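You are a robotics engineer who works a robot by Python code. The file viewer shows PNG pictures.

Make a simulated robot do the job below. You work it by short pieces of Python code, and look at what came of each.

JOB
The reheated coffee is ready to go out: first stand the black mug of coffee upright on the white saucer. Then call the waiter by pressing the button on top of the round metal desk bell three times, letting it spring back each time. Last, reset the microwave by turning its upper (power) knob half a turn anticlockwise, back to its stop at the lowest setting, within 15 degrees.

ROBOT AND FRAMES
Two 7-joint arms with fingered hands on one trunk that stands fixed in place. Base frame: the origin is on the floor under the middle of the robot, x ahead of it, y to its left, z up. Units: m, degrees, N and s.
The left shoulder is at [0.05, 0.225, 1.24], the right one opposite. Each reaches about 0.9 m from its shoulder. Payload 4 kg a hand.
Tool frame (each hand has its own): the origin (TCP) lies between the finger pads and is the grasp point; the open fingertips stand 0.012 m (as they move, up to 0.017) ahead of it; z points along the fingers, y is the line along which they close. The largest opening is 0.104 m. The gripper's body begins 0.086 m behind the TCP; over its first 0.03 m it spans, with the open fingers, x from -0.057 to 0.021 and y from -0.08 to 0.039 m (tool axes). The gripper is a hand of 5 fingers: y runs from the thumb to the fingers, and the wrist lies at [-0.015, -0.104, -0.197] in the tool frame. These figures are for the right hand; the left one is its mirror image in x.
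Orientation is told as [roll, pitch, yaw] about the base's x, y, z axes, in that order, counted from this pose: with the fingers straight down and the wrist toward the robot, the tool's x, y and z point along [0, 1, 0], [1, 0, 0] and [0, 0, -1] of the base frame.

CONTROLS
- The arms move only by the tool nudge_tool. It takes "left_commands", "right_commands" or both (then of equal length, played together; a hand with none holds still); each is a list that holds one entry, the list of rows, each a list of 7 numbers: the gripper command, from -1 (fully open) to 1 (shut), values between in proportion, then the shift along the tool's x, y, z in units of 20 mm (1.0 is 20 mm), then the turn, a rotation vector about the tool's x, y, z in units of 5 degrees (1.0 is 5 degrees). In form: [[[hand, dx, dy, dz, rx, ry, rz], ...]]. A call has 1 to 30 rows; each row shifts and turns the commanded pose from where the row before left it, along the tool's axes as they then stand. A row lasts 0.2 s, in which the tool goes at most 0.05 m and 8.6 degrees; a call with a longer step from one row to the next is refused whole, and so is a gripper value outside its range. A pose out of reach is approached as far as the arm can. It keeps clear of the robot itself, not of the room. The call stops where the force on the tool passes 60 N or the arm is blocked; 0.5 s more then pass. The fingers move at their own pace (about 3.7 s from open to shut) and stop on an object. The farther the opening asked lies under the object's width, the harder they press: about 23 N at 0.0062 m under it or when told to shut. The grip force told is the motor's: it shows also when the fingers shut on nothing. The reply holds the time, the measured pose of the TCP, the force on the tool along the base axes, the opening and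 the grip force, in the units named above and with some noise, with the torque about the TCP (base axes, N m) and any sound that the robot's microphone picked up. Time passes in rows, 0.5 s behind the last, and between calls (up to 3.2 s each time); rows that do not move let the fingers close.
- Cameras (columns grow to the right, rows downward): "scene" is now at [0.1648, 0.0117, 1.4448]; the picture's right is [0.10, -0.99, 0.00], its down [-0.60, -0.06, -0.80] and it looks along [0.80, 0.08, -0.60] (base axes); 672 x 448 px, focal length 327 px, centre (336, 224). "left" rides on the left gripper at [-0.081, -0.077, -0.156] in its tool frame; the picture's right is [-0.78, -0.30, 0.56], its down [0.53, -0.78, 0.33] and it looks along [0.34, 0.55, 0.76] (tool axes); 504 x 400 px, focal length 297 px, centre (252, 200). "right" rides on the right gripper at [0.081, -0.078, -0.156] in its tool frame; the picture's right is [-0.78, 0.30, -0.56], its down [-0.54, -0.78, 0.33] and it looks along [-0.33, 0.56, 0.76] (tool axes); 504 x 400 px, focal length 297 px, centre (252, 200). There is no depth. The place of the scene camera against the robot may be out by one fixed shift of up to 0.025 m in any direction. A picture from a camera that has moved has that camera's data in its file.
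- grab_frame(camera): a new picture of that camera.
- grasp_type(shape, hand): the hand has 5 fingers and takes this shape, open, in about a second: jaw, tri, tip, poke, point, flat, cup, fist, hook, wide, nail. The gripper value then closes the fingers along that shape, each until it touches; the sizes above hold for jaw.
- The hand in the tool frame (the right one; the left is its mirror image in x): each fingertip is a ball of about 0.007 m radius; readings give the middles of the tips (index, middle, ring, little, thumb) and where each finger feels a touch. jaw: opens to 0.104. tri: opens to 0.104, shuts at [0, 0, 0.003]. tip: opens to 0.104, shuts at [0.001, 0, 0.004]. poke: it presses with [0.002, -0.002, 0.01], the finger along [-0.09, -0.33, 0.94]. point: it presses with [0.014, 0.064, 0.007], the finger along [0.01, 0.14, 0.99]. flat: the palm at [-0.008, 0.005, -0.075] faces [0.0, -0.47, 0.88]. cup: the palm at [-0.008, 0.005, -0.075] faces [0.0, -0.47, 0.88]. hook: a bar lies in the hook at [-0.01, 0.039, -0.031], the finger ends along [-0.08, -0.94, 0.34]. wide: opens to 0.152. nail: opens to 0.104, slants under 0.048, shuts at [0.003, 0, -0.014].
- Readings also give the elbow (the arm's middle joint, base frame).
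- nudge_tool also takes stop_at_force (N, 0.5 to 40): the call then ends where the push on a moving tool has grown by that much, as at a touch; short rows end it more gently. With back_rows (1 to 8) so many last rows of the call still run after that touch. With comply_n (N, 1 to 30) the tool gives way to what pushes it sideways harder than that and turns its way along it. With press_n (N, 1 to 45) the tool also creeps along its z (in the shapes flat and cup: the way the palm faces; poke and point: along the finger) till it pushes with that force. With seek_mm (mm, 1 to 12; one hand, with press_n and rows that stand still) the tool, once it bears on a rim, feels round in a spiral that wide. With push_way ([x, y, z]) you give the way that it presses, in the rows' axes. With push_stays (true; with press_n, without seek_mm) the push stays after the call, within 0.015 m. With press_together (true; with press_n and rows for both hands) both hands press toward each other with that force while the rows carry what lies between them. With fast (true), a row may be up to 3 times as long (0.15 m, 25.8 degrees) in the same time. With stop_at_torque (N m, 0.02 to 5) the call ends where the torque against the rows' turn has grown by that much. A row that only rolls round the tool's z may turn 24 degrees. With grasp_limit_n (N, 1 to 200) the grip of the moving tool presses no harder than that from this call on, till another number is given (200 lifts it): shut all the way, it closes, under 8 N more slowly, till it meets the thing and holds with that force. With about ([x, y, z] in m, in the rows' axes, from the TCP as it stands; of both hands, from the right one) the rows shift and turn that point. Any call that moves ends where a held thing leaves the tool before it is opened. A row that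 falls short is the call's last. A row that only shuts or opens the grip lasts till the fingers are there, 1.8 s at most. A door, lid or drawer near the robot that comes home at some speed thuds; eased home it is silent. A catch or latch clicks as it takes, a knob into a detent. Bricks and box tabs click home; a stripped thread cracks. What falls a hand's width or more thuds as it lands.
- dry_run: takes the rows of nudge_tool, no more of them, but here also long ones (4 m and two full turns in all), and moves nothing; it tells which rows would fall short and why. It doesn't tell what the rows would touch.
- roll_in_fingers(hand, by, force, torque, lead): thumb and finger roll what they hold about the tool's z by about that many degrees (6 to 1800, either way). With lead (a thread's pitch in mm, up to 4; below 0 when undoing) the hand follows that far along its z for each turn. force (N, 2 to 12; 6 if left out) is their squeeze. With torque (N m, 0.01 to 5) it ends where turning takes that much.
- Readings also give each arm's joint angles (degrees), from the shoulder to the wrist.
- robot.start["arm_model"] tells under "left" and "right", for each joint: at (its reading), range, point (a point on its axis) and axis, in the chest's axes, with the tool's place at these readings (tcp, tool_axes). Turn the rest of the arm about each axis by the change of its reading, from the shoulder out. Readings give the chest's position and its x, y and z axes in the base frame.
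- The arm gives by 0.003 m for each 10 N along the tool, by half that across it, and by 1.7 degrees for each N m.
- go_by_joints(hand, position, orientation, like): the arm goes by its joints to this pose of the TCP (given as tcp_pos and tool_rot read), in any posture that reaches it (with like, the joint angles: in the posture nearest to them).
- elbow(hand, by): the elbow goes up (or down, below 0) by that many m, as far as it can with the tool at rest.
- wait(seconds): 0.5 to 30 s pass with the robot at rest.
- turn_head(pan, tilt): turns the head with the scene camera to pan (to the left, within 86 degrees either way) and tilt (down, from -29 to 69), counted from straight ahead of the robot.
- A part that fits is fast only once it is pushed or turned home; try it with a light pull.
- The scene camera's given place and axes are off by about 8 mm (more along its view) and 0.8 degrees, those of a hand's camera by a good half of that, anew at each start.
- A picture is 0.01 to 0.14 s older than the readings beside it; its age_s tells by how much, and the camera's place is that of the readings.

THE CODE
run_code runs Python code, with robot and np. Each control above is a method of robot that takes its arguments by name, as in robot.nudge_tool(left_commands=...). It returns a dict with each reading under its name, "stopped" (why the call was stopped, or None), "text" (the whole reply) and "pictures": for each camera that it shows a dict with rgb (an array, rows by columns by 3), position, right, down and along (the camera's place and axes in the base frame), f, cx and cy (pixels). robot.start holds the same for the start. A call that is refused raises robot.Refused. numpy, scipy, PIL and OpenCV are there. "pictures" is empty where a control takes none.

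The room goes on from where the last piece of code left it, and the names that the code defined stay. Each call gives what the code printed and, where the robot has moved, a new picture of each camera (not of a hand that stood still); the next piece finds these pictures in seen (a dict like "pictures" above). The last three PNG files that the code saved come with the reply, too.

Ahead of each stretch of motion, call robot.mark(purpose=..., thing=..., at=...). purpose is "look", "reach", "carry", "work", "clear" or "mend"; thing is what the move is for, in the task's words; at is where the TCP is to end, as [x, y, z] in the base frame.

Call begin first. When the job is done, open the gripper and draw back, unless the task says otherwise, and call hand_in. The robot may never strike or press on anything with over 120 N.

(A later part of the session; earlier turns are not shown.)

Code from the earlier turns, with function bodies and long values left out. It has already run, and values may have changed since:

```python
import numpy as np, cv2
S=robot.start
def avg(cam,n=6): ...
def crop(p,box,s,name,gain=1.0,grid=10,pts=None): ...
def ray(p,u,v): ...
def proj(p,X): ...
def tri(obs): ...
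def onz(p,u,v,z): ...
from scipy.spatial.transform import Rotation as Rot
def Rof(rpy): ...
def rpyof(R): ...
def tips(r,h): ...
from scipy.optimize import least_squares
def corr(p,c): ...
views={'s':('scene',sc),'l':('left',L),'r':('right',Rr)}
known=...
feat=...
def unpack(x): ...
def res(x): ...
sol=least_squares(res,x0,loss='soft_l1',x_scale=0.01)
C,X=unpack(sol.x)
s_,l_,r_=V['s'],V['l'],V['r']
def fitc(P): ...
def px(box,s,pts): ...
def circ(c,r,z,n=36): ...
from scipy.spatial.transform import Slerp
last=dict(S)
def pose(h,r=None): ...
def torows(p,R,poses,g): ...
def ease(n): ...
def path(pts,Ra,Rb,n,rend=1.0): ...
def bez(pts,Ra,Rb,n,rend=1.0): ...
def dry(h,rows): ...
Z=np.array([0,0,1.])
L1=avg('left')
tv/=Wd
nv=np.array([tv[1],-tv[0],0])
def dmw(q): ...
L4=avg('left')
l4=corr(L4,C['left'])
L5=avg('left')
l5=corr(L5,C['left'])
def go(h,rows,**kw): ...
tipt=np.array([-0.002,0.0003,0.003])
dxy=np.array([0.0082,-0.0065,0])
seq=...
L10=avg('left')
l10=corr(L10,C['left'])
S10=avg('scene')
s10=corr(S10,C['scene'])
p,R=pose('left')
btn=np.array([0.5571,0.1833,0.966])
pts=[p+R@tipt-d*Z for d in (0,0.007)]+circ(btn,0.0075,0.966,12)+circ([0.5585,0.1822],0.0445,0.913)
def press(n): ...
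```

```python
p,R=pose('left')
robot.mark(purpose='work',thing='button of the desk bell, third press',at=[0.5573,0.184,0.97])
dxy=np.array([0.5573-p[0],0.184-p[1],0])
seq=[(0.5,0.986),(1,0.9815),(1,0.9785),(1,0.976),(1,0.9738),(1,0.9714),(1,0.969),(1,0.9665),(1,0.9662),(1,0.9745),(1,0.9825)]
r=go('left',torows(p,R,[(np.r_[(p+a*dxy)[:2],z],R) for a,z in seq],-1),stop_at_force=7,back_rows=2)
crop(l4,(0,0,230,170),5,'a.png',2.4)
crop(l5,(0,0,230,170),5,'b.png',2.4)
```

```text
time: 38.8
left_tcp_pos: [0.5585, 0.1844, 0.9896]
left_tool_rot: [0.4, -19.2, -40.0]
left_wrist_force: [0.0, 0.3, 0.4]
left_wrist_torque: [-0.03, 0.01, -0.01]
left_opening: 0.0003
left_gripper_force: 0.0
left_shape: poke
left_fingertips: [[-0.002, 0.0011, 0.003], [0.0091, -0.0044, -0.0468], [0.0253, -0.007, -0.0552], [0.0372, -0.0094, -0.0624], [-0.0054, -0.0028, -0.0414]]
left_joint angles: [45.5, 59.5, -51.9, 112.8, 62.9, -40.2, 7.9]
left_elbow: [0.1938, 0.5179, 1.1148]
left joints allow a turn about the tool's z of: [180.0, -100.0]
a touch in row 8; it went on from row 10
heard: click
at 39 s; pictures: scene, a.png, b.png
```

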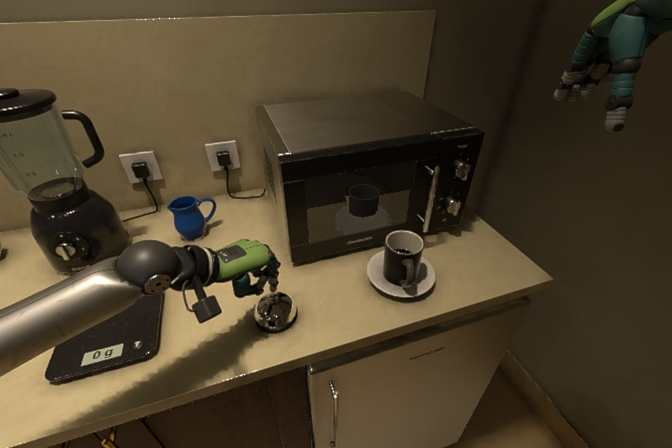

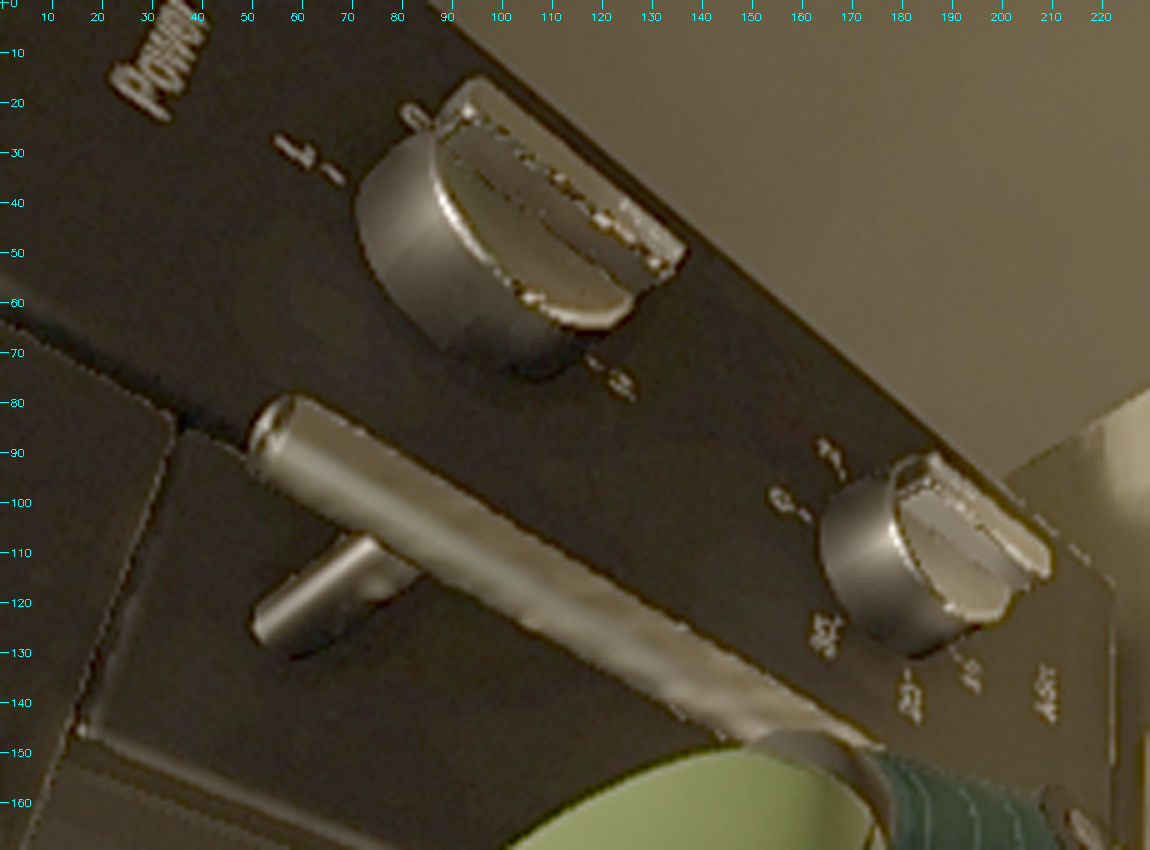

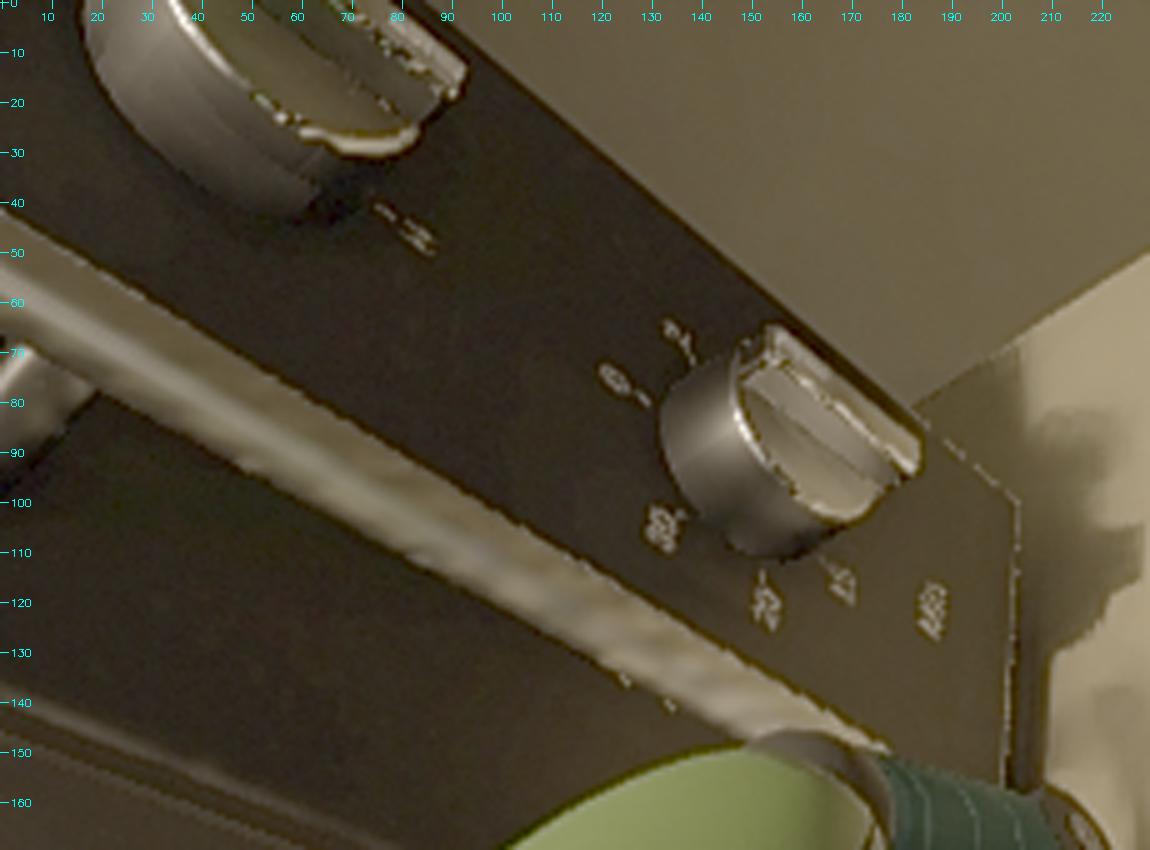

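```python
O=X['panTR'].copy();O[2]=0
def mw(q): d=np.array(q)-O; return np.round([d@nv,d@tv,d[2]],4)
def wm(a,b,z): return O+a*nv+b*tv+z*Z
for n,obs in {'L':[(l4,59,30),(r_,207,101.5),(s_,460,153.3)],
 'H':[(l4,124,76.5),(l5,83,47),(s_,454.5,177.3)],
 'bar top':[(l4,95.5,18),(r_,203.5,124.5),(s_,467.5,165)],
 'bar bot':[(l4,135,51.5),(r_,195.3,134.5),(s_,464.5,179.5)],
 'htop':[(l4,55,86),(r_,150.3,103),(s_,437,166)],
 'panBR':[(l4,222.5,117),(l5,203,100),(r_,189,163),(s_,459.5,223.3)],
 'seam':[(l4,35,84),(r_,172,86)],
 'winUR':[(l4,16,146),(r_,131,72),(s_,415.5,161)]}.items():
    q,e=tri(obs);print(n,q,mw(q),e)
def kc(b,z,a,r,n=24): return [wm(a,b+r*np.cos(t),z+r*np.sin(t)) for t in np.linspace(0,2*np.pi,n,endpoint=False)]
kb,kz=0.054,1.103
pts=kc(kb,kz,0,0.02)+kc(kb,kz,-0.02,0.019)
crop(l4,(40,0,160,100),8,'a.png',2.2,pts=pts)
crop(r_,(165,85,235,150),12,'b.png',1.8,pts=pts)
```

```text
L [ 0.865  -0.1836  1.1346] [-0.003   0.0544  1.1346] [0.0011, 0.0009, 0.0017]
H [ 0.8693 -0.1853  1.0737] [2.0000e-04 5.1000e-02 1.0737e+00] [0.0005, 0.0006, 0.0004]
bar top [ 0.8332 -0.1972  1.1228] [-0.0375  0.0557  1.1228] [0.0007, 0.0016, 0.0011]
bar bot [ 0.8379 -0.1989  1.0853] [-0.034   0.0522  1.0853] [0.0008, 0.0004, 0.0008]
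htop [ 0.7944 -0.1234  1.1356] [-0.041   0.139   1.1356] [0.0008, 0.0004, 0.0012]
panBR [ 0.8947 -0.2341  0.9232] [ 0.0022 -0.004   0.9232] [0.0014, 0.0005, 0.0009, 0.0009]
seam [ 0.8449 -0.1305  1.1347] [0.0016 0.111  1.1347] [0.0008, 0.0008]
winUR [ 0.8189 -0.0813  1.1341] [-8.0000e-04  1.6660e-01  1.1341e+00] [0.0005, 0.0006, 0.0007]
at 39 s; pictures: a.png, b.png
```

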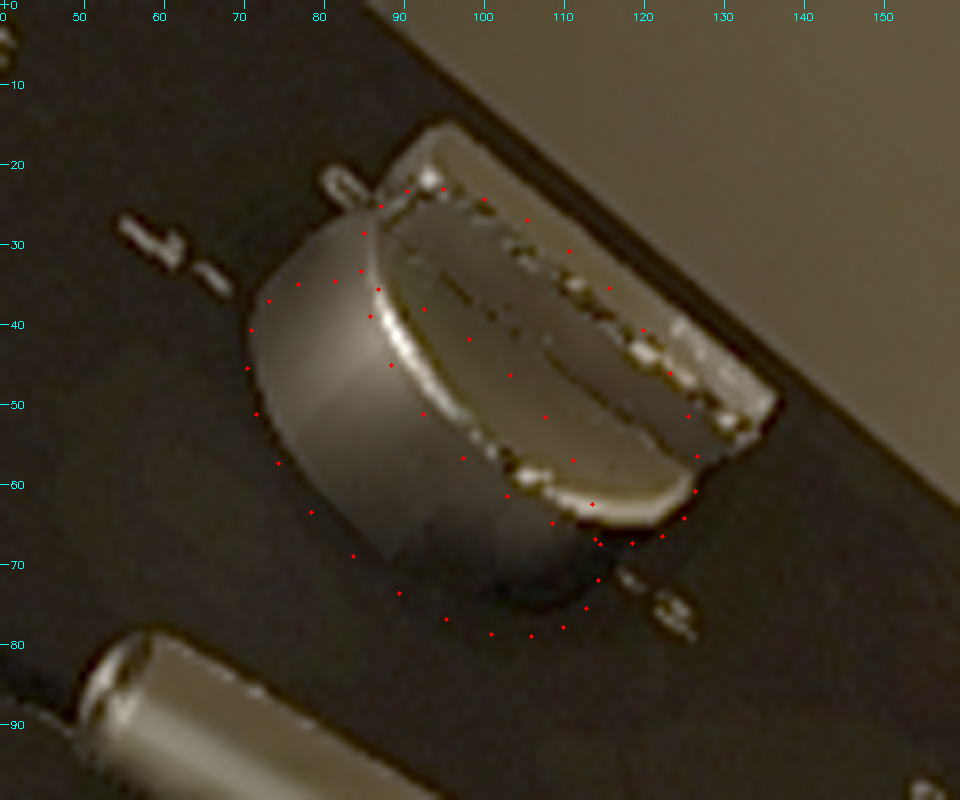

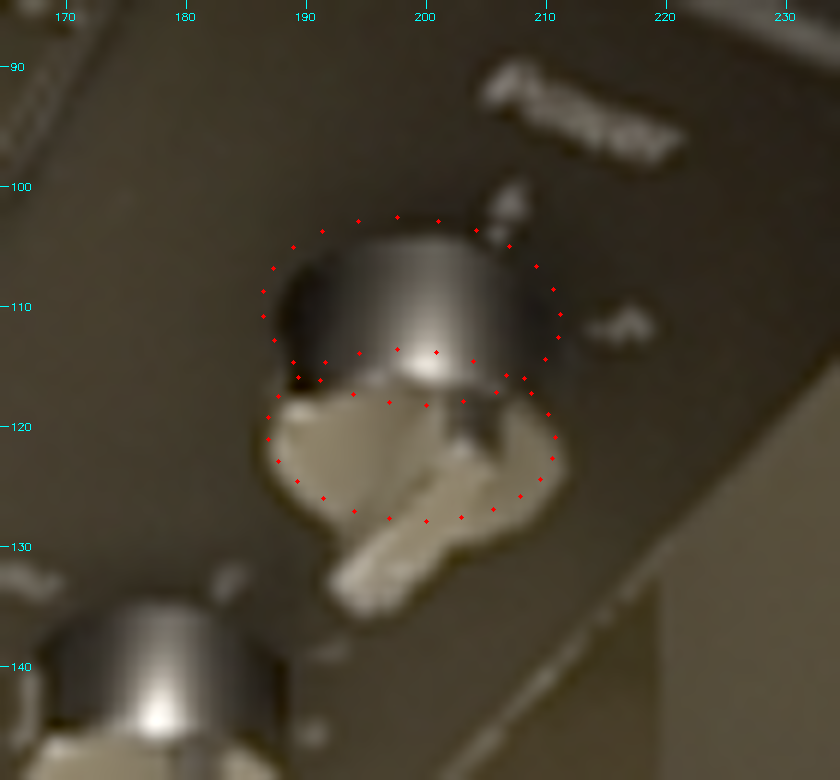

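```python
kb,kz=0.053,1.104
def Rk(phi):
    a=np.radians(phi);y=-Z*np.cos(a)-tv*np.sin(a);return np.array([np.cross(y,nv),y,nv]).T
print('wall',onz(s_,520,360,0),onz(s_,590,440,0),mw(onz(s_,520,360,0)))
pR,RR=pose('right')
def appr(phi0,n,a_end=-0.075,way=1):
    tg=wm(a_end,kb,kz)
    pts=bez([pR,pR+[0.06,0.0,-0.06],tg-0.09*nv+0.02*Z,tg],RR,RR,n)
    sl=Slerp([0,1],Rot.from_matrix([RR,Rk(180)]))
    d=(180-phi0) if way==1 else (180-phi0-360)
    return [(q,sl(u).as_matrix()@Rot.from_euler('z',d*u,degrees=True).as_matrix()) for (q,_),u in zip(pts,ease(n))]
G=wm(-0.017,kb,kz)
for phi0 in (-40,-20,0):
  for way in (1,-1):
    ps=appr(phi0,14,way=way);assert np.allclose(ps[-1][1],Rk(phi0),atol=1e-6)
    ps+=[(G,Rk(phi0))]+[(G,Rk(phi0+d)) for d in np.linspace(0,190,14)[1:]]
    print('---',phi0,way);r=robot.dry_run(right_commands=[torows(pR,RR,ps,0)]);print('\n'.join(l for l in r['text'].split('\n') if 'fingertips' not in l))
```

```text
wall [ 1.11277562 -0.75546843  0.        ] [ 0.78917106 -0.91178175  0.        ] [-0.024  -0.5685  0.    ]
--- -40 1
right hand would fall short: row 24, 25, 26, 27, 28 (row 24: joint 3, 5 at its end (1 is at the shoulder); short by 0.002 m and 15.0 degrees; another posture of the arm reaches the last pose)
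--- -40 -1
right hand would fall short: row 5, 6, 7, 8, 9, 10, 11, 12, 13, 14, 15, 16, 17, 18, 19, 20, 24, 25, 26, 27, 28 (row 5: joint 7 at its end (1 is at the shoulder); short by 0.026 m and 16.0 degrees; another posture of the arm reaches the last pose)
--- -20 1
right hand would fall short: row 22, 23, 24, 25, 26, 27, 28 (row 22: joint 3, 5 at its end (1 is at the shoulder); short by 0.001 m and 8.0 degrees; another posture of the arm reaches the last pose)
--- -20 -1
right hand would fall short: row 4, 5, 6, 7, 8, 9, 10, 11, 12, 13, 14, 15, 16, 17, 22, 23, 24, 25, 26, 27, 28 (row 4: joint 7 at its end (1 is at the shoulder); short by 0.005 m and 3.0 degrees; another posture of the arm reaches the last pose)
--- 0 1
right hand would fall short: row 21, 22, 23, 24, 25, 26, 27, 28 (row 21: joint 3, 5 at its end (1 is at the shoulder); short by 0.002 m and 11.0 degrees; no clear posture reaches the last pose from here; it does with the tool turned by [-13.0, 27.0, -5.0] degrees about the base axes)
--- 0 -1
right hand would fall short: row 4, 5, 6, 7, 8, 9, 10, 11, 12, 13, 14, 15, 16, 21, 22, 23, 24, 25, 26, 27, 28 (row 4: joint 7 at its end (1 is at the shoulder); short by 0.009 m and 7.0 degrees; no clear posture reaches the last pose from here; it does with the tool turned by [-13.0, 27.0, -5.0] degrees about the base axes)
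at 39 s; pictures: scene
```

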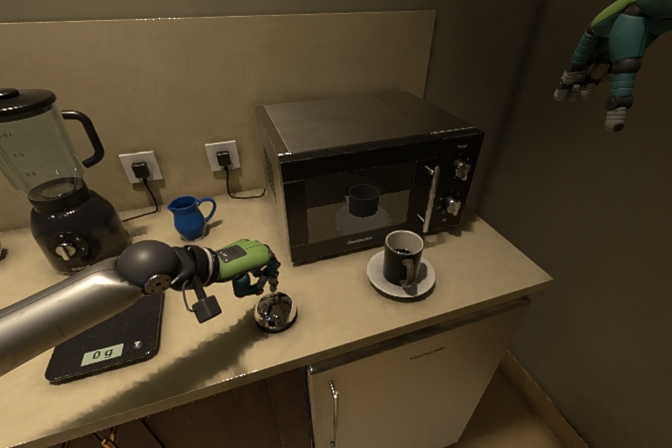

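```python
AM=S['arm_model']['right'];ch=np.array([0.0,0,1.24])
Pn=np.array(AM['point']);Ax=np.array(AM['axis']);Ax/=np.linalg.norm(Ax,axis=1)[:,None];q0=np.array(AM['at']);rg=np.array(AM['range'])
def fk(q):
    Rm=np.eye(3);t=np.zeros(3);J=[]
    for i in range(7):
        J.append(Rm@Pn[i]+t+ch)
        Ri=Rot.from_rotvec(Ax[i]*np.radians(q[i]-q0[i])).as_matrix()
        t=t+Rm@(Pn[i]-Ri@Pn[i]);Rm=Rm@Ri
    return Rm@np.array(AM['tcp'])+t+ch,Rm@np.array(AM['tool_axes']).T,J
def ik(p,R,qs,w=0.002):
    def f(q):
        a,B,_=fk(q);return np.r_[(a-p)*1000,np.degrees(Rot.from_matrix(B@R.T).as_rotvec())*3,w*10*(q-qs)]
    s=least_squares(f,np.clip(qs,rg[:,0]+2.1,rg[:,1]-2.1),bounds=(rg[:,0]+2,rg[:,1]-2),max_nfev=60)
    return s.x,np.linalg.norm(s.fun[:3]),np.linalg.norm(s.fun[3:6])/3
for seed in ([70,15,-50,45,0,60,0],[70,15,-50,45,-150,-60,150],[70,15,-50,45,150,-60,-150],[70,15,-50,45,-150,-60,-150],[70,15,-50,45,150,-60,150]):
    print('seed',seed);q=np.array(seed,float)
    for phi in range(-60,181,20):
        q,e1,e2=ik(G,Rk(phi),q);print(phi,np.round(q),round(e1,1),round(e2,1),np.round(fk(q)[2][3],2))
```

```text
seed [70, 15, -50, 45, 0, 60, 0]
-60 [ 81.  21. -76.  21. -31.  59. -18.] 0.0 0.0 [ 0.38 -0.33  1.19]
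-40 [ 84.  27. -84.  37. -42.  47. -18.] 0.0 0.0 [ 0.37 -0.36  1.21]
-20 [ 89.  29. -95.  47. -55.  36. -14.] 0.0 0.0 [ 0.37 -0.38  1.23]
0 [  96.   29. -110.   56.  -74.   26.   -2.] 0.0 0.0 [ 0.36 -0.38  1.27]
20 [  98.   28. -115.   61. -111.   26.   21.] 0.0 0.0 [ 0.37 -0.37  1.28]
40 [  97.   27. -115.   65. -141.   34.   34.] 0.0 0.0 [ 0.37 -0.37  1.27]
60 [  95.   25. -118.   66. -162.   42.   38.] 0.0 0.0 [ 0.37 -0.36  1.26]
80 [ 103.   13. -145.   64. -162.   49.   49.] 2.6 3.6 [ 0.39 -0.29  1.3 ]
100 [ 101.   10. -145.   61. -162.   58.   35.] 8.1 11.3 [ 0.39 -0.27  1.29]
120 [  99.    7. -145.   57. -162.   64.   21.] 14.2 20.7 [ 0.4  -0.26  1.28]
140 [  98.    5. -145.   54. -162.   68.    6.] 20.6 31.1 [ 0.4  -0.24  1.27]
160 [  99.    4. -145.   55. -162.   67.  -11.] 27.9 41.9 [ 0.4  -0.24  1.28]
180 [ 103.    6. -145.   57. -162.   59.  -34.] 36.1 51.9 [ 0.39 -0.25  1.3 ]
seed [70, 15, -50, 45, -150, -60, 150]
-60 [  90.   19. -123.   21. -162.  -58.  152.] 0.0 0.0 [ 0.39 -0.33  1.23]
-40 [  99.   22. -136.   37. -162.  -43.  141.] 0.0 0.0 [ 0.38 -0.34  1.28]
-20 [ 106.   21. -145.   48. -162.  -29.  129.] 0.6 1.3 [ 0.37 -0.34  1.31]
0 [ 108.   22. -145.   58. -162.  -10.  112.] 3.1 6.0 [ 0.37 -0.34  1.32]
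20 [ 110.   19. -145.   62.  -97.   11.   33.] 0.1 0.1 [ 0.37 -0.33  1.34]
40 [ 106.   21. -136.   65. -139.   27.   51.] 0.0 0.0 [ 0.37 -0.34  1.32]
60 [ 104.   18. -139.   66. -158.   38.   54.] 0.0 0.0 [ 0.38 -0.32  1.31]
80 [ 103.   13. -145.   64. -162.   49.   49.] 2.6 3.6 [ 0.39 -0.29  1.3 ]
100 [ 101.   10. -145.   61. -162.   58.   35.] 8.1 11.3 [ 0.39 -0.27  1.29]
120 [  99.    7. -145.   57. -162.   64.   21.] 14.2 20.7 [ 0.4  -0.26  1.28]
140 [  98.    5. -145.   54. -162.   68.    6.] 20.6 31.1 [ 0.4  -0.24  1.27]
160 [  99.    4. -145.   55. -162.   67.  -11.] 27.9 41.9 [ 0.4  -0.24  1.28]
180 [ 103.    6. -145.   57. -162.   59.  -34.] 36.1 51.9 [ 0.39 -0.25  1.3 ]
seed [70, 15, -50, 45, 150, -60, -150]
-60 [  66.   20.  -29.   44.   90.  -59. -170.] 12.9 8.2 [ 0.36 -0.34  1.12]
-40 [  71.   27.  -51.   52.   90.  -49. -170.] 11.5 8.3 [ 0.36 -0.37  1.15]
-20 [  81.   31.  -77.   56.   90.  -38. -170.] 8.2 6.6 [ 0.36 -0.39  1.2 ]
0 [  93.   30. -104.   59.   90.  -28. -170.] 3.2 2.7 [ 0.36 -0.38  1.25]
20 [  95.   29. -109.   61.   67.  -29. -161.] 0.0 0.0 [ 0.36 -0.38  1.26]
40 [  94.   28. -110.   65.   38.  -35. -150.] 0.0 0.0 [ 0.37 -0.37  1.25]
60 [  93.   26. -113.   66.   17.  -43. -146.] 0.0 0.0 [ 0.37 -0.36  1.25]
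80 [  91.   24. -118.   65.    1.  -50. -145.] 0.0 0.0 [ 0.38 -0.35  1.24]
100 [  90.   21. -125.   61.  -12.  -57. -146.] 0.0 0.0 [ 0.38 -0.33  1.23]
120 [  88.   18. -132.   54.  -23.  -62. -148.] 0.0 0.0 [ 0.39 -0.32  1.22]
140 [  86.   15. -139.   46.  -33.  -67. -151.] 0.0 0.0 [ 0.39 -0.3   1.2 ]
160 [  82.   13. -145.   35.  -43.  -70. -155.] 0.0 0.0 [ 0.39 -0.29  1.18]
180 [  76.   10. -145.   17.  -58.  -69. -156.] 0.0 0.0 [ 0.38 -0.28  1.14]
seed [70, 15, -50, 45, -150, -60, -150]
-60 [  92.    8. -144.    4. -162.  -64. -170.] 17.5 25.6 [ 0.4  -0.26  1.24]
-40 [  92.    7. -145.    4. -162.  -62. -170.] 23.4 35.4 [ 0.4  -0.26  1.24]
-20 [  92.    7. -145.    4. -162.  -61. -170.] 28.9 51.3 [ 0.4  -0.26  1.24]
0 [  92.    7. -145.    4. -162.  -59. -170.] 34.1 69.1 [ 0.4  -0.25  1.24]
20 [  92.    6. -145.    4. -162.  -57. -170.] 38.9 87.7 [ 0.4  -0.25  1.24]
40 [  92.    6. -145.    4. -162.  -55. -170.] 43.7 106.7 [ 0.4  -0.25  1.24]
60 [  92.    5. -145.    4. -162.  -52. -170.] 48.7 125.8 [ 0.4  -0.24  1.23]
80 [  91.    4. -145.    4. -162.  -47. -170.] 55.8 145.0 [ 0.4  -0.24  1.23]
100 [  98.    3. -145.   66. -162.   76. -170.] 74.7 150.7 [ 0.4  -0.23  1.27]
120 [  92.    1. -145.   58. -162.   89. -170.] 102.1 163.1 [ 0.4  -0.22  1.24]
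140 [  85.   -1. -145.   47. -162.  102. -170.] 149.0 171.7 [ 0.4  -0.21  1.19]
160 [  99.    4. -145.   55. -162.   67.  -12.] 27.9 41.9 [ 0.4  -0.24  1.28]
180 [ 103.    6. -145.   57. -162.   59.  -34.] 36.1 51.9 [ 0.39 -0.25  1.3 ]
seed [70, 15, -50, 45, 150, -60, 150]
-60 [ 79.  20. -64.  21. 136. -60. 164.] 0.0 0.0 [ 0.38 -0.33  1.19]
-40 [ 80.  26. -72.  37. 125. -49. 165.] 0.0 0.0 [ 0.37 -0.36  1.19]
-20 [ 84.  29. -82.  47. 111. -40. 169.] 0.0 0.0 [ 0.36 -0.38  1.21]
0 [ 102.   26. -126.   56.  126.  -20.  170.] 0.0 0.0 [ 0.37 -0.36  1.3 ]
20 [ 109.   19. -145.   57.  124.  -10.  170.] 4.9 4.3 [ 0.37 -0.33  1.33]
40 [ 108.   18. -145.   55.  107.  -12.  170.] 14.9 12.0 [ 0.38 -0.32  1.33]
60 [ 61.  22. -50.  66.  -0. -48. 170.] 0.0 0.0 [ 0.34 -0.34  1.09]
80 [ 58.  21. -51.  65. -21. -44. 170.] 0.0 0.0 [ 0.34 -0.33  1.07]
100 [ 54.  18. -45.  61. -47. -37. 170.] 0.0 0.0 [ 0.33 -0.32  1.05]
120 [ 46.   8. -21.  57. -90. -21. 170.] 2.2 1.8 [ 0.31 -0.26  1.01]
140 [ 51.  17. -40.  56. -90. -30. 170.] 8.2 6.9 [ 0.32 -0.32  1.04]
160 [ 59.  24. -64.  54. -90. -41. 170.] 12.5 9.9 [ 0.34 -0.35  1.08]
180 [ 69.  26. -89.  48. -90. -51. 170.] 15.0 10.9 [ 0.35 -0.36  1.13]
at 39 s; pictures: none, as the robot has not moved
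```

```python
phi0=-35
def trap(n,k):
    v=np.minimum(1,np.minimum(np.arange(1,n+1),np.arange(n,0,-1))/(k+1));return np.cumsum(v)/v.sum()
pR,RR=pose('right');pL,RL=pose('left')
rv=Rot.from_matrix(RR.T@Rk(phi0)).as_rotvec();an=np.linalg.norm(rv);print(np.degrees(an),rv/an)
if rv[2]<0: rv=rv/an*(an-2*np.pi)
pre=wm(-0.07,kb,kz)
n=30
pts=bez([pR,pR+[0.06,0.0,-0.07],pre-0.09*nv+0.02*Z,pre],RR,RR,n)
psR=[(q,RR@Rot.from_rotvec(rv*u).as_matrix()) for (q,_),u in zip(pts,trap(n,4))]
gk=-0.15
rowsR=torows(pR,RR,psR,gk);print(max(np.linalg.norm(r[4:])*5 for r in rowsR))
restL=np.array([0.49,0.26,1.10])
psL=bez([pL,pL+0.06*Z,restL],RL,RL,10);psL+=[psL[-1]]*(n-10)
rowsL=torows(pL,RL,psL,-1)
print(robot.dry_run(right_commands=[rowsR],left_commands=[rowsL])['text'])
q=np.array(last['right_joint angles'])
hr=[np.array([x,y,z]) for x in (-0.058,0.024) for y in (-0.05,0.055) for z in (-0.1,0.011)]
for (a,B) in psR[1::2]:
    q,e1,e2=ik(a,B,q);cam=a+B@[0.081,-0.078,-0.156];w=a+B@[-0.015,-0.104,-0.197]
    print(np.round(a,3),np.round(q),'cam',np.round(cam,2),'wrist',np.round(w,2),round(min(dmw(a+B@h) for h in hr),3))
test=psR[2::3]+[(G,Rk(phi0))]+[(G,Rk(f)) for f in (-15,5,25,45,65,45,20,-5,-30,-5,20,45,68)]
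print(robot.dry_run(right_commands=[torows(pR,RR,test,gk)])['text'])
```

```text
173.3871874853216 [-0.35649992 -0.61171797 -0.70619327]
7.177415865949193
every row is in reach
left fingertips at the last pose, as now bent (base frame): [[0.489, 0.256, 1.098], [0.48, 0.278, 1.144], [0.486, 0.294, 1.151], [0.491, 0.306, 1.157], [0.473, 0.265, 1.139]]
right fingertips at the last pose, as now bent (base frame): [[0.796, -0.187, 1.054], [0.79, -0.173, 1.063], [0.781, -0.162, 1.073], [0.759, -0.16, 1.083], [0.822, -0.243, 1.153]]
[ 0.593 -0.24   1.32 ] [ 105.   42.  -63.   86. -106.  101. -137.] cam [ 0.52 -0.16  1.48] wrist [ 0.49 -0.26  1.52] 0.234
[ 0.599 -0.24   1.312] [ 104.   42.  -63.   83. -104.  102. -130.] cam [ 0.55 -0.17  1.49] wrist [ 0.51 -0.27  1.51] 0.225
[ 0.61  -0.24   1.299] [ 102.   41.  -62.   79. -102.  102. -120.] cam [ 0.59 -0.19  1.48] wrist [ 0.53 -0.28  1.5 ] 0.212
[ 0.623 -0.24   1.282] [  99.   41.  -61.   75. -100.  102. -110.] cam [ 0.62 -0.22  1.47] wrist [ 0.55 -0.3   1.48] 0.195
[ 0.639 -0.241  1.261] [  96.   41.  -59.   71.  -97.  100. -100.] cam [ 0.66 -0.25  1.45] wrist [ 0.57 -0.32  1.46] 0.177
[ 0.657 -0.242  1.237] [ 92.  41. -58.  68. -94.  97. -90.] cam [ 0.69 -0.29  1.42] wrist [ 0.59 -0.34  1.43] 0.16
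[ 0.676 -0.242  1.211] [ 88.  41. -56.  65. -92.  94. -81.] cam [ 0.71 -0.32  1.38] wrist [ 0.61 -0.36  1.39] 0.146
[ 0.697 -0.241  1.186] [ 83.  40. -55.  62. -89.  89. -72.] cam [ 0.73 -0.35  1.34] wrist [ 0.62 -0.37  1.35] 0.136
[ 0.719 -0.239  1.162] [ 80.  39. -53.  60. -87.  84. -62.] cam [ 0.74 -0.37  1.3 ] wrist [ 0.64 -0.38  1.31] 0.122
[ 0.74  -0.235  1.141] [ 76.  38. -51.  57. -85.  79. -53.] cam [ 0.75 -0.39  1.25] wrist [ 0.64 -0.38  1.28] 0.109
[ 0.761 -0.23   1.125] [ 73.  36. -50.  56. -83.  73. -42.] cam [ 0.75 -0.4   1.21] wrist [ 0.65 -0.38  1.25] 0.089
[ 0.779 -0.224  1.114] [ 70.  35. -48.  56. -83.  67. -30.] cam [ 0.74 -0.4   1.17] wrist [ 0.65 -0.37  1.22] 0.066
[ 0.793 -0.219  1.108] [ 68.  34. -48.  57. -83.  61. -17.] cam [ 0.73 -0.4   1.14] wrist [ 0.65 -0.36  1.21] 0.038
[ 0.802 -0.215  1.105] [ 67.  34. -48.  59. -84.  56.  -6.] cam [ 0.72 -0.39  1.13] wrist [ 0.65 -0.35  1.2 ] 0.019
[ 0.805 -0.214  1.104] [ 67.  34. -48.  60. -85.  54.  -1.] cam [ 0.71 -0.38  1.12] wrist [ 0.65 -0.34  1.2 ] 0.011
every row is in reach
right fingertips at the last pose, as now bent (base frame): [[0.88, -0.24, 1.088], [0.878, -0.234, 1.072], [0.872, -0.23, 1.057], [0.852, -0.232, 1.043], [0.831, -0.14, 1.127]]
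at 39 s; pictures: scene
```

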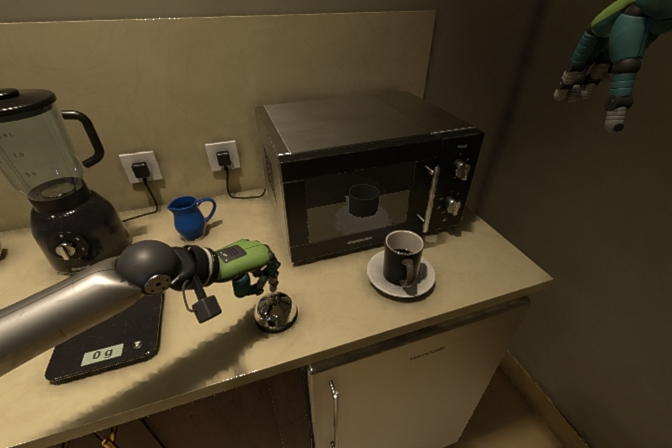

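```python
robot.mark(purpose='reach',thing='upper (power) knob of the microwave; left hand draws back from the bell',at=list(G))
r=robot.nudge_tool(right_commands=[rowsR],left_commands=[rowsL]);last.update(r);print(r['text'])
cmdR=psR[-1]
R1=avg('right');r1=corr(R1,C['right']);S11=avg('scene');s11=corr(S11,C['scene'])
pts=kc(kb,kz,0,0.0185)+kc(kb,kz,-0.023,0.0185)+[wm(-0.034,kb,kz+d) for d in (-0.0185,0,0.0185)]+list(tips(last,'right'))
crop(r1,(130,200,330,380),6,'a.png',1.9,pts=pts)
crop(s11,(410,120,550,240),8,'b.png',1.8,pts=pts[48:])
```

```text
time: 45.0
left_tcp_pos: [0.4903, 0.2587, 1.0998]
left_tool_rot: [0.4, -19.2, -39.9]
left_wrist_force: [0.5, 0.6, 0.3]
left_wrist_torque: [0.0, -0.01, 0.01]
left_opening: 0.0003
left_gripper_force: 0.2
left_shape: poke
left_fingertips: [[-0.002, 0.0011, 0.003], [0.0091, -0.0044, -0.0468], [0.0253, -0.007, -0.0552], [0.0372, -0.0094, -0.0624], [-0.0054, -0.0028, -0.0414]]
left_joint angles: [48.0, 81.2, -42.6, 123.9, 87.8, -41.8, 0.2]
left_elbow: [0.1101, 0.5712, 1.2075]
right_tcp_pos: [0.8056, -0.2142, 1.1043]
right_tool_rot: [-90.0, 54.8, 115.5]
right_wrist_force: [0.0, 0.0, -0.2]
right_wrist_torque: [0.0, 0.05, 0.01]
right_opening: 0.0594
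right_gripper_force: 0.0
right_shape: jaw
right_fingertips: [[0.0058, 0.0371, 0.0043], [-0.011, 0.0367, 0.0047], [-0.0274, 0.0384, 0.0001], [-0.0418, 0.0398, -0.0122], [-0.0002, -0.0378, 0.003]]
right_joint angles: [66.9, 33.9, -47.8, 59.4, -84.4, 53.9, -1.3]
right_elbow: [0.3274, -0.4064, 1.1327]
left joints allow a turn about the tool's z of: [190.0, -150.0]
right joints allow a turn about the tool's z of: [220.0, -80.0]
chest position: [0.0009, -0.0007, 1.2402]
chest axes: [[1.0, 0.0, 0.0], [0.0, 1.0, 0.0001], [0.0, -0.0001, 1.0]]
head pan, tilt: [5.8, 36.8]
at 45 s; pictures: scene, right, left, a.png, b.png
```

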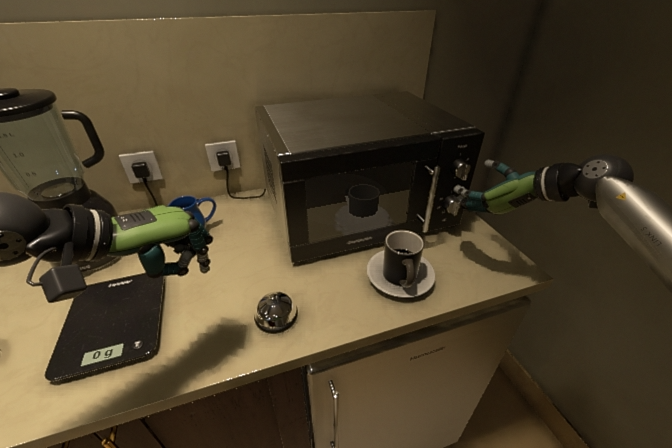

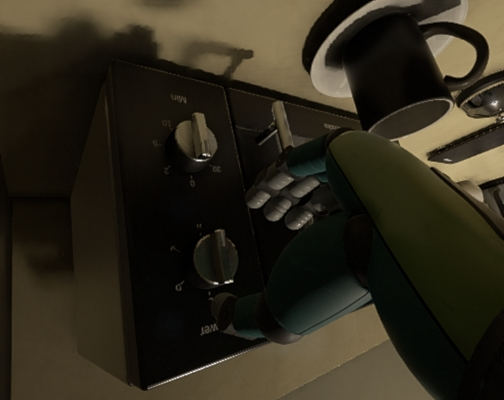

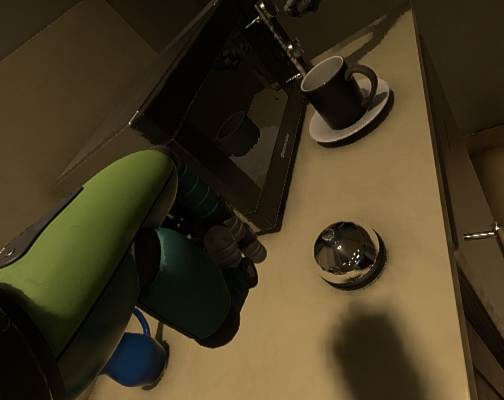

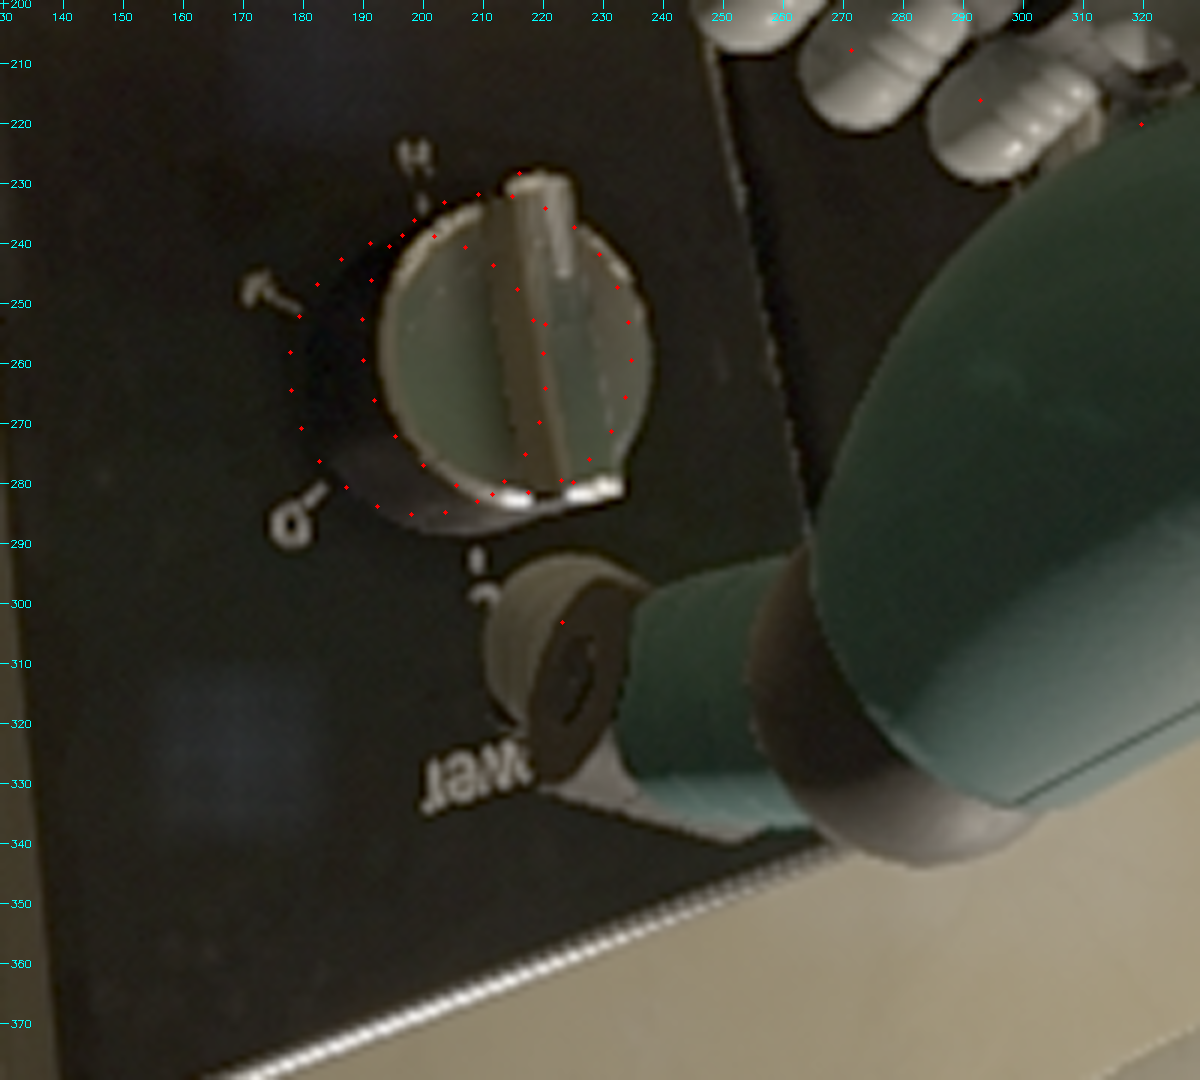

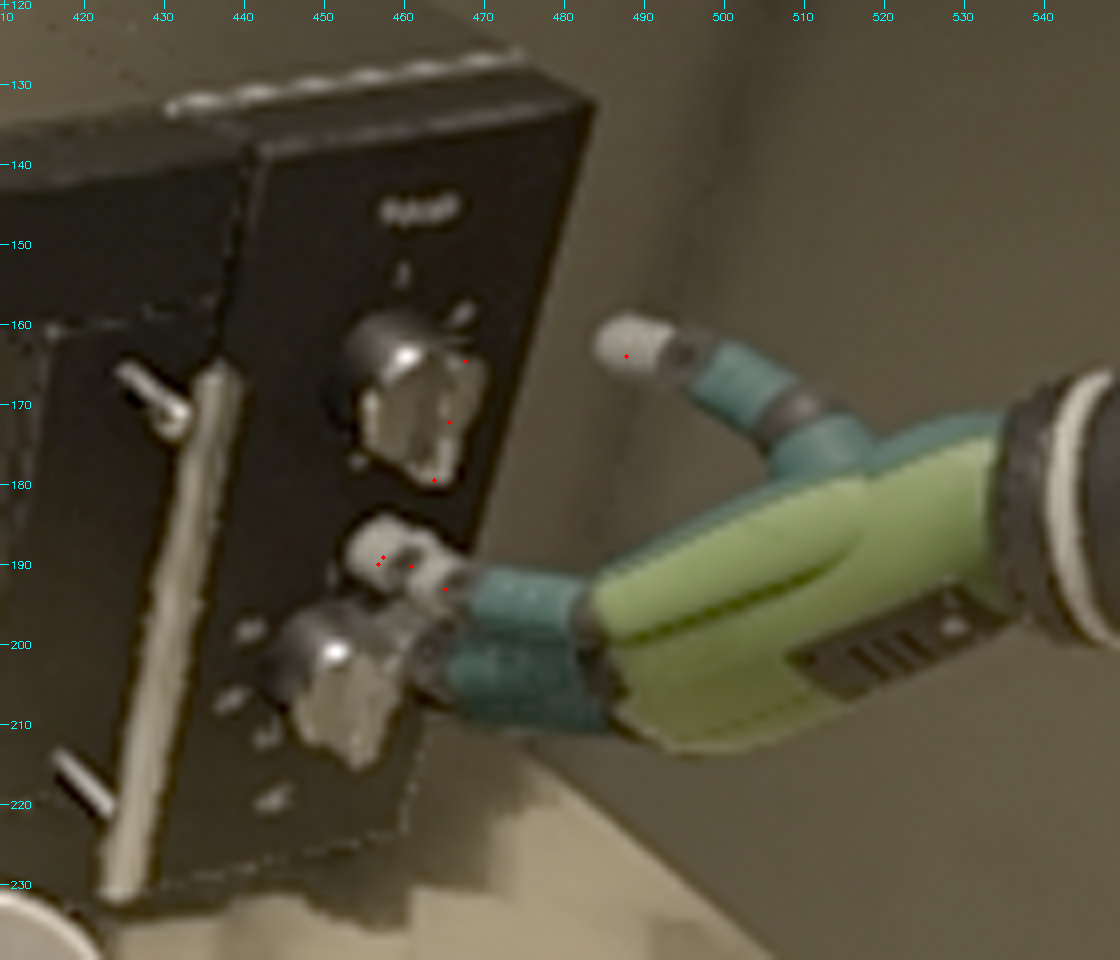

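```python
views.update({'r1':('right',R1),'l4':('left',L4),'l5':('left',L5),'l1':('left',L1)})
TR1=tips(last,'right')
known+=[('r1',TR1[1],272.5,211.5),('r1',TR1[2],294,219.8),('r1',TR1[4],224,306),('s',TR1[4],487.6,162.3)]
feat['mark_top']=[('s',460,153.3),('r',207,101.5),('l4',59,30)]
feat['mark_r']+=[('r1',177.7,286.5)]
feat['H']=[('l4',124,76.5),('l5',83,47),('s',454.5,177.3),('r1',198.6,225.7)]
feat['tickL']=[('l4',66,34.5),('r1',209,292.7)]
feat['tickH']=[('l4',118.3,72),('l5',76.5,41.3),('r1',200,233.7)]
feat['barT']=[('l4',95.5,18),('r',203.5,124),('s',467.7,165),('r1',228.5,281)]
feat['barB']=[('l4',135,51.5),('r',195.3,134.5),('s',464.5,179.5),('r1',219.3,229.5)]
feat['knobface']=[('s',461.5,170.5),('r',199.2,123),('r1',215.3,257.8)]
feat['doorBL']+=[('l1',357,132)];feat['seamL']+=[('l1',340.5,107)]
feat['hTop']+=[('l4',55,86)];feat['winUR']+=[('l4',16,146)]
feat.pop('bell')
names=list(feat)
x0=np.concatenate([sol.x[:18]]+[tri([(corr(views[k][1],C[views[k][0]]),u,v) for k,u,v in feat[n]])[0] for n in names])
sol2=least_squares(res,x0,loss='soft_l1',x_scale=0.01)
C2,X2=unpack(sol2.x)
for c in C2: print(c,np.round(C2[c][:3],4),np.round(np.degrees(C2[c][3:]),2))
V2={k:corr(p,C2[c]) for k,(c,p) in views.items()}
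for n in ['mark_top','mark_r','H','tickL','tickH','barT','barB','knobface','hTop','panTR','doorTL']: print(n,mw(X2[n]),[np.round(proj(V2[k],X2[n])-[u,v],1) for k,u,v in feat[n]])
print([np.round(proj(V2[k],Q)-[u,v],1) for k,Q,u,v in known[-8:]])
print(mw(pose('right')[0]))
```

```text
scene [-0.0084  0.0059 -0.0071] [ 0.43 -0.32 -0.04]
left [ 0.0024  0.0007 -0.0038] [ 0.3  -0.37  0.38]
right [0.0019 0.0044 0.0064] [-0.54  0.   -0.31]
mark_top [-0.003   0.0544  1.1339] [array([-0.3,  0.8]), array([ 0.1, -0.3]), array([ 0. , -0.2])]
mark_r [-0.0037  0.0305  1.1192] [array([-0.2,  0. ]), array([-0. ,  0.1]), array([-0. ,  0.1])]
H [-0.0036  0.0548  1.0752] [array([-0.1,  0.1]), array([ 0.5, -0.1]), array([-0.3,  0.2]), array([-0. ,  0.4])]
tickL [-0.0036  0.0546  1.1285] [array([0.2, 0.2]), array([0. , 0.4])]
tickH [-0.0041  0.0548  1.0815] [array([-0.1,  0. ]), array([-0.1, -0.1]), array([-0. , -0.2])]
barT [-0.0362  0.0545  1.1226] [array([-0. , -0.1]), array([ 0.4, -0.9]), array([ 0.2, -0.1]), array([ 0.2, -0.4])]
barB [-0.0357  0.0544  1.0862] [array([ 0.1, -0.3]), array([-1., -0.]), array([-0.5,  0. ]), array([-0.2,  0.1])]
knobface [-0.0237  0.0541  1.1044] [array([ 1.1, -0.5]), array([-0. , -0.5]), array([ 0.1, -0.3])]
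hTop [-0.041   0.1388  1.135 ] [array([-0.1,  0.6]), array([0.2, 0.1]), array([-0.2,  0. ])]
panTR [ 3.0000e-04 -1.0000e-04  1.1761e+00] [array([-0.3, -0.4]), array([0.3, 0.2])]
doorTL [-1.0000e-04  4.5550e-01  1.1775e+00] [array([-0.1,  0.2]), array([ 0.1, -0. ])]
[array([1.1, 0.4]), array([-0.2,  1.2]), array([-0.6,  1.7]), array([0.8, 1.9]), array([-0.7, -2.5]), array([-0.6, -2.6]), array([-0.4, -1. ]), array([0.4, 1.5])]
[-0.0698  0.0522  1.1043]
at 45 s; pictures: none, as the robot has not moved
```

```python
C=C2
kb,kz=0.0544,1.1042
G=wm(-0.0195,kb,kz)
pm,Rm=pose('right');p,R=cmdR
tg=p+(G-pm)
robot.mark(purpose='reach',thing='upper (power) knob of the microwave',at=list(G))
r=go('right',torows(p,R,bez([p,tg-0.025*nv,tg],R,R,6),gk),stop_at_force=5)
if r['stopped'] is None:
    cmdR=(tg,R)
    r=go('right',[[1,0,0,0,0,0,0]]*2,grasp_limit_n=18)
print(mw(pose('right')[0]))
R2=avg('right');r2=corr(R2,C['right'])
crop(r2,(170,170,350,340),6,'a.png',2.0,pts=list(tips(last,'right')))
```

```text
time: 47.5
right_tcp_pos: [0.8496, -0.1913, 1.1031]
right_tool_rot: [-90.0, 54.8, 115.6]
right_wrist_force: [0.0, 0.7, -1.2]
right_wrist_torque: [0.01, 0.0, 0.02]
right_opening: 0.0594
right_gripper_force: 0.0
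right_shape: jaw
right_fingertips: [[0.0058, 0.0371, 0.0043], [-0.011, 0.0367, 0.0047], [-0.0274, 0.0384, 0.0001], [-0.0418, 0.0398, -0.0122], [-0.0002, -0.0378, 0.003]]
right_joint angles: [73.0, 23.5, -47.8, 40.9, -83.3, 55.1, -10.3]
right_elbow: [0.3672, -0.3489, 1.1577]
right joints allow a turn about the tool's z of: [30.0, -90.0]
time: 49.6
right_tcp_pos: [0.8495, -0.1915, 1.103]
right_tool_rot: [-89.9, 54.8, 115.6]
right_wrist_force: [-0.2, -0.9, -0.4]
right_mean force: [-0.18, 0.16, -0.07]
right_wrist_torque: [-0.04, -0.01, 0.02]
right_opening: 0.0288
right_gripper_force: 15.0
right_shape: jaw
right_fingertips: [[0.0057, 0.0232, 0.0056], [-0.012, 0.0207, 0.0038], [-0.0275, 0.0153, -0.0001], [-0.0421, 0.0171, -0.0125], [-0.0008, -0.024, 0.0028]]
right_touch: [[0.0053, 0.0192, 0.0049], [-0.0084, 0.0175, 0.0049], -, -, [-0.0001, -0.0184, 0.0032]]
right_joint angles: [73.0, 23.5, -47.9, 41.0, -83.4, 55.0, -10.2]
right_elbow: [0.3658, -0.3522, 1.156]
right joints allow a turn about the tool's z of: [30.0, -90.0]
[-0.0204  0.0539  1.103 ]
at 50 s; pictures: scene, right, a.png
```

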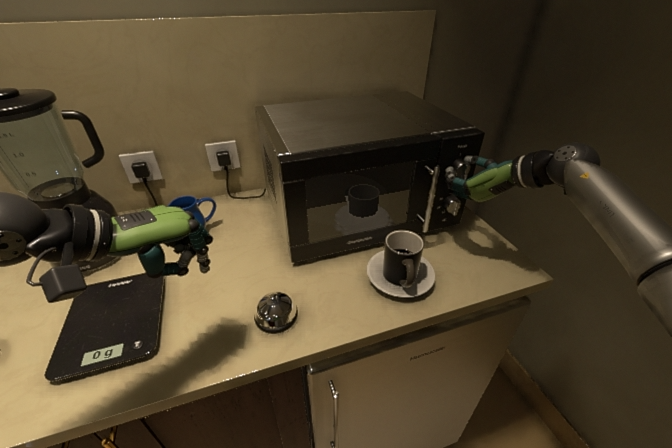

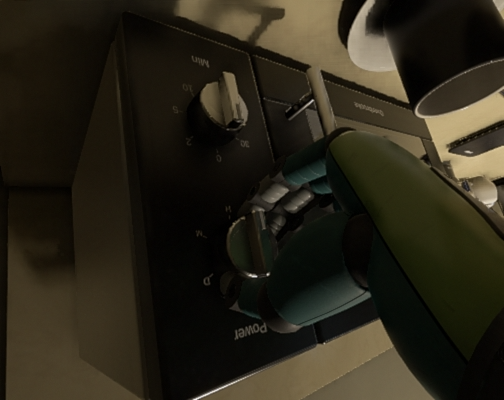

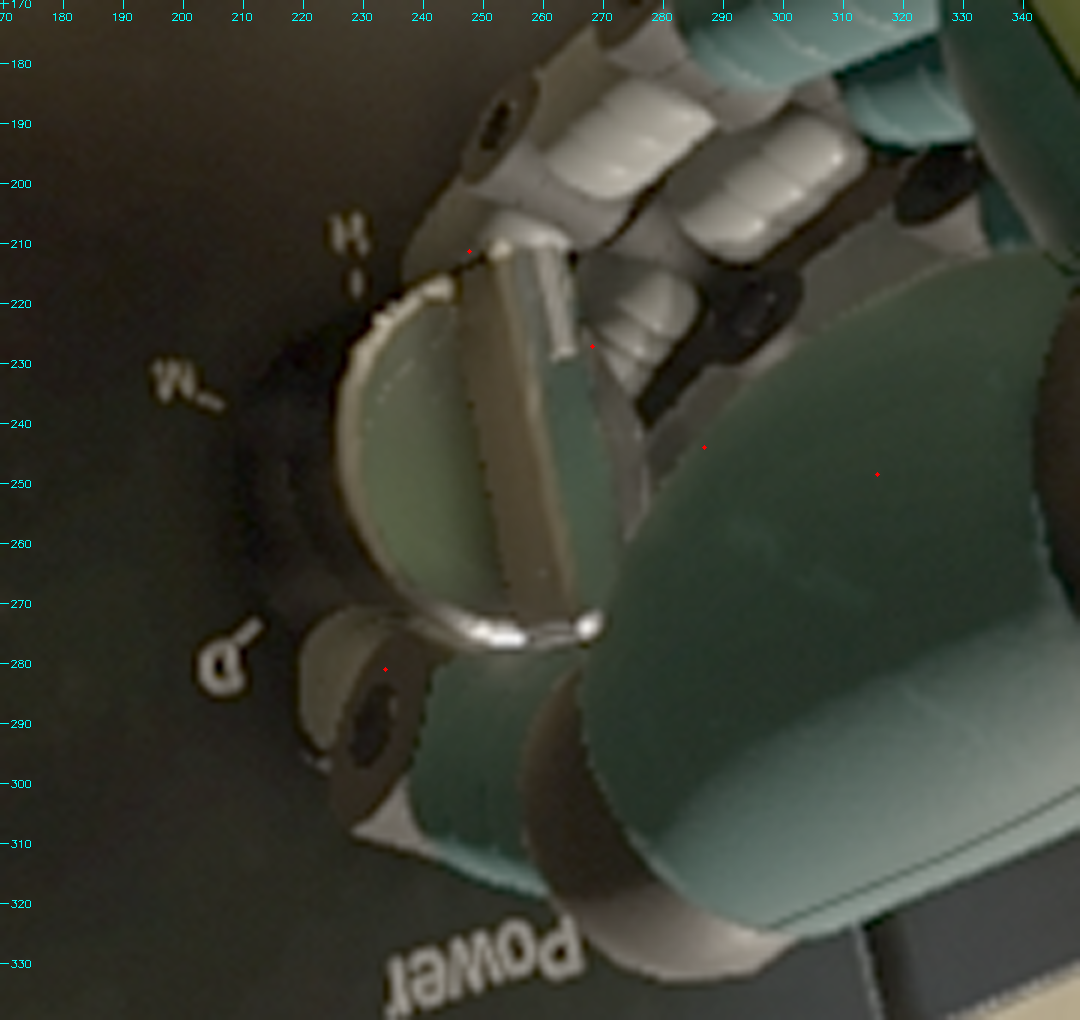

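```python
def roll(g,deg,n,k=2): return [[g,0,0,0,0,0,float(d)/5] for d in np.diff(np.r_[0,trap(n,k)])*deg]
rows=roll(1,-100,14)
t=robot.dry_run(right_commands=[rows])['text'];print(t)
if 'every row is in reach' in t:
    robot.mark(purpose='work',thing='upper (power) knob, anticlockwise, first stroke',at=list(G))
    r=go('right',rows,stop_at_torque=0.45)
    print(mw(pose('right')[0]))
    R3=avg('right');r3=corr(R3,C['right'])
    crop(r3,(170,170,350,340),6,'a.png',2.0)
```

```text
every row is in reach
right fingertips at the last pose, as now bent (base frame): [[0.864, -0.209, 1.1], [0.859, -0.201, 1.086], [0.851, -0.192, 1.074], [0.838, -0.193, 1.059], [0.843, -0.169, 1.115]]
time: 53.1
right_tcp_pos: [0.8491, -0.1913, 1.1032]
right_tool_rot: [90.0, 25.0, -64.4]
right_wrist_force: [0.6, -1.7, 0.1]
right_wrist_torque: [0.01, 0.01, -0.1]
right_opening: 0.0266
right_gripper_force: 17.7
right_shape: jaw
right_fingertips: [[0.0057, 0.0232, 0.0056], [-0.012, 0.0207, 0.0038], [-0.0275, 0.0153, -0.0001], [-0.0421, 0.0171, -0.0125], [0.0001, -0.0225, 0.0029]]
right_touch: [[0.0061, 0.0199, 0.0058], [-0.0096, 0.016, 0.0035], -, -, [0.0007, -0.0188, 0.0023]]
right_joint angles: [99.3, 22.2, -128.6, 67.1, -164.0, 43.3, 45.3]
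right_elbow: [0.3798, -0.3439, 1.2822]
right joints allow a turn about the tool's z of: [130.0, 0.0]
heard: click
[-0.0206  0.0542  1.1032]
at 53 s; pictures: scene, right, a.png
```

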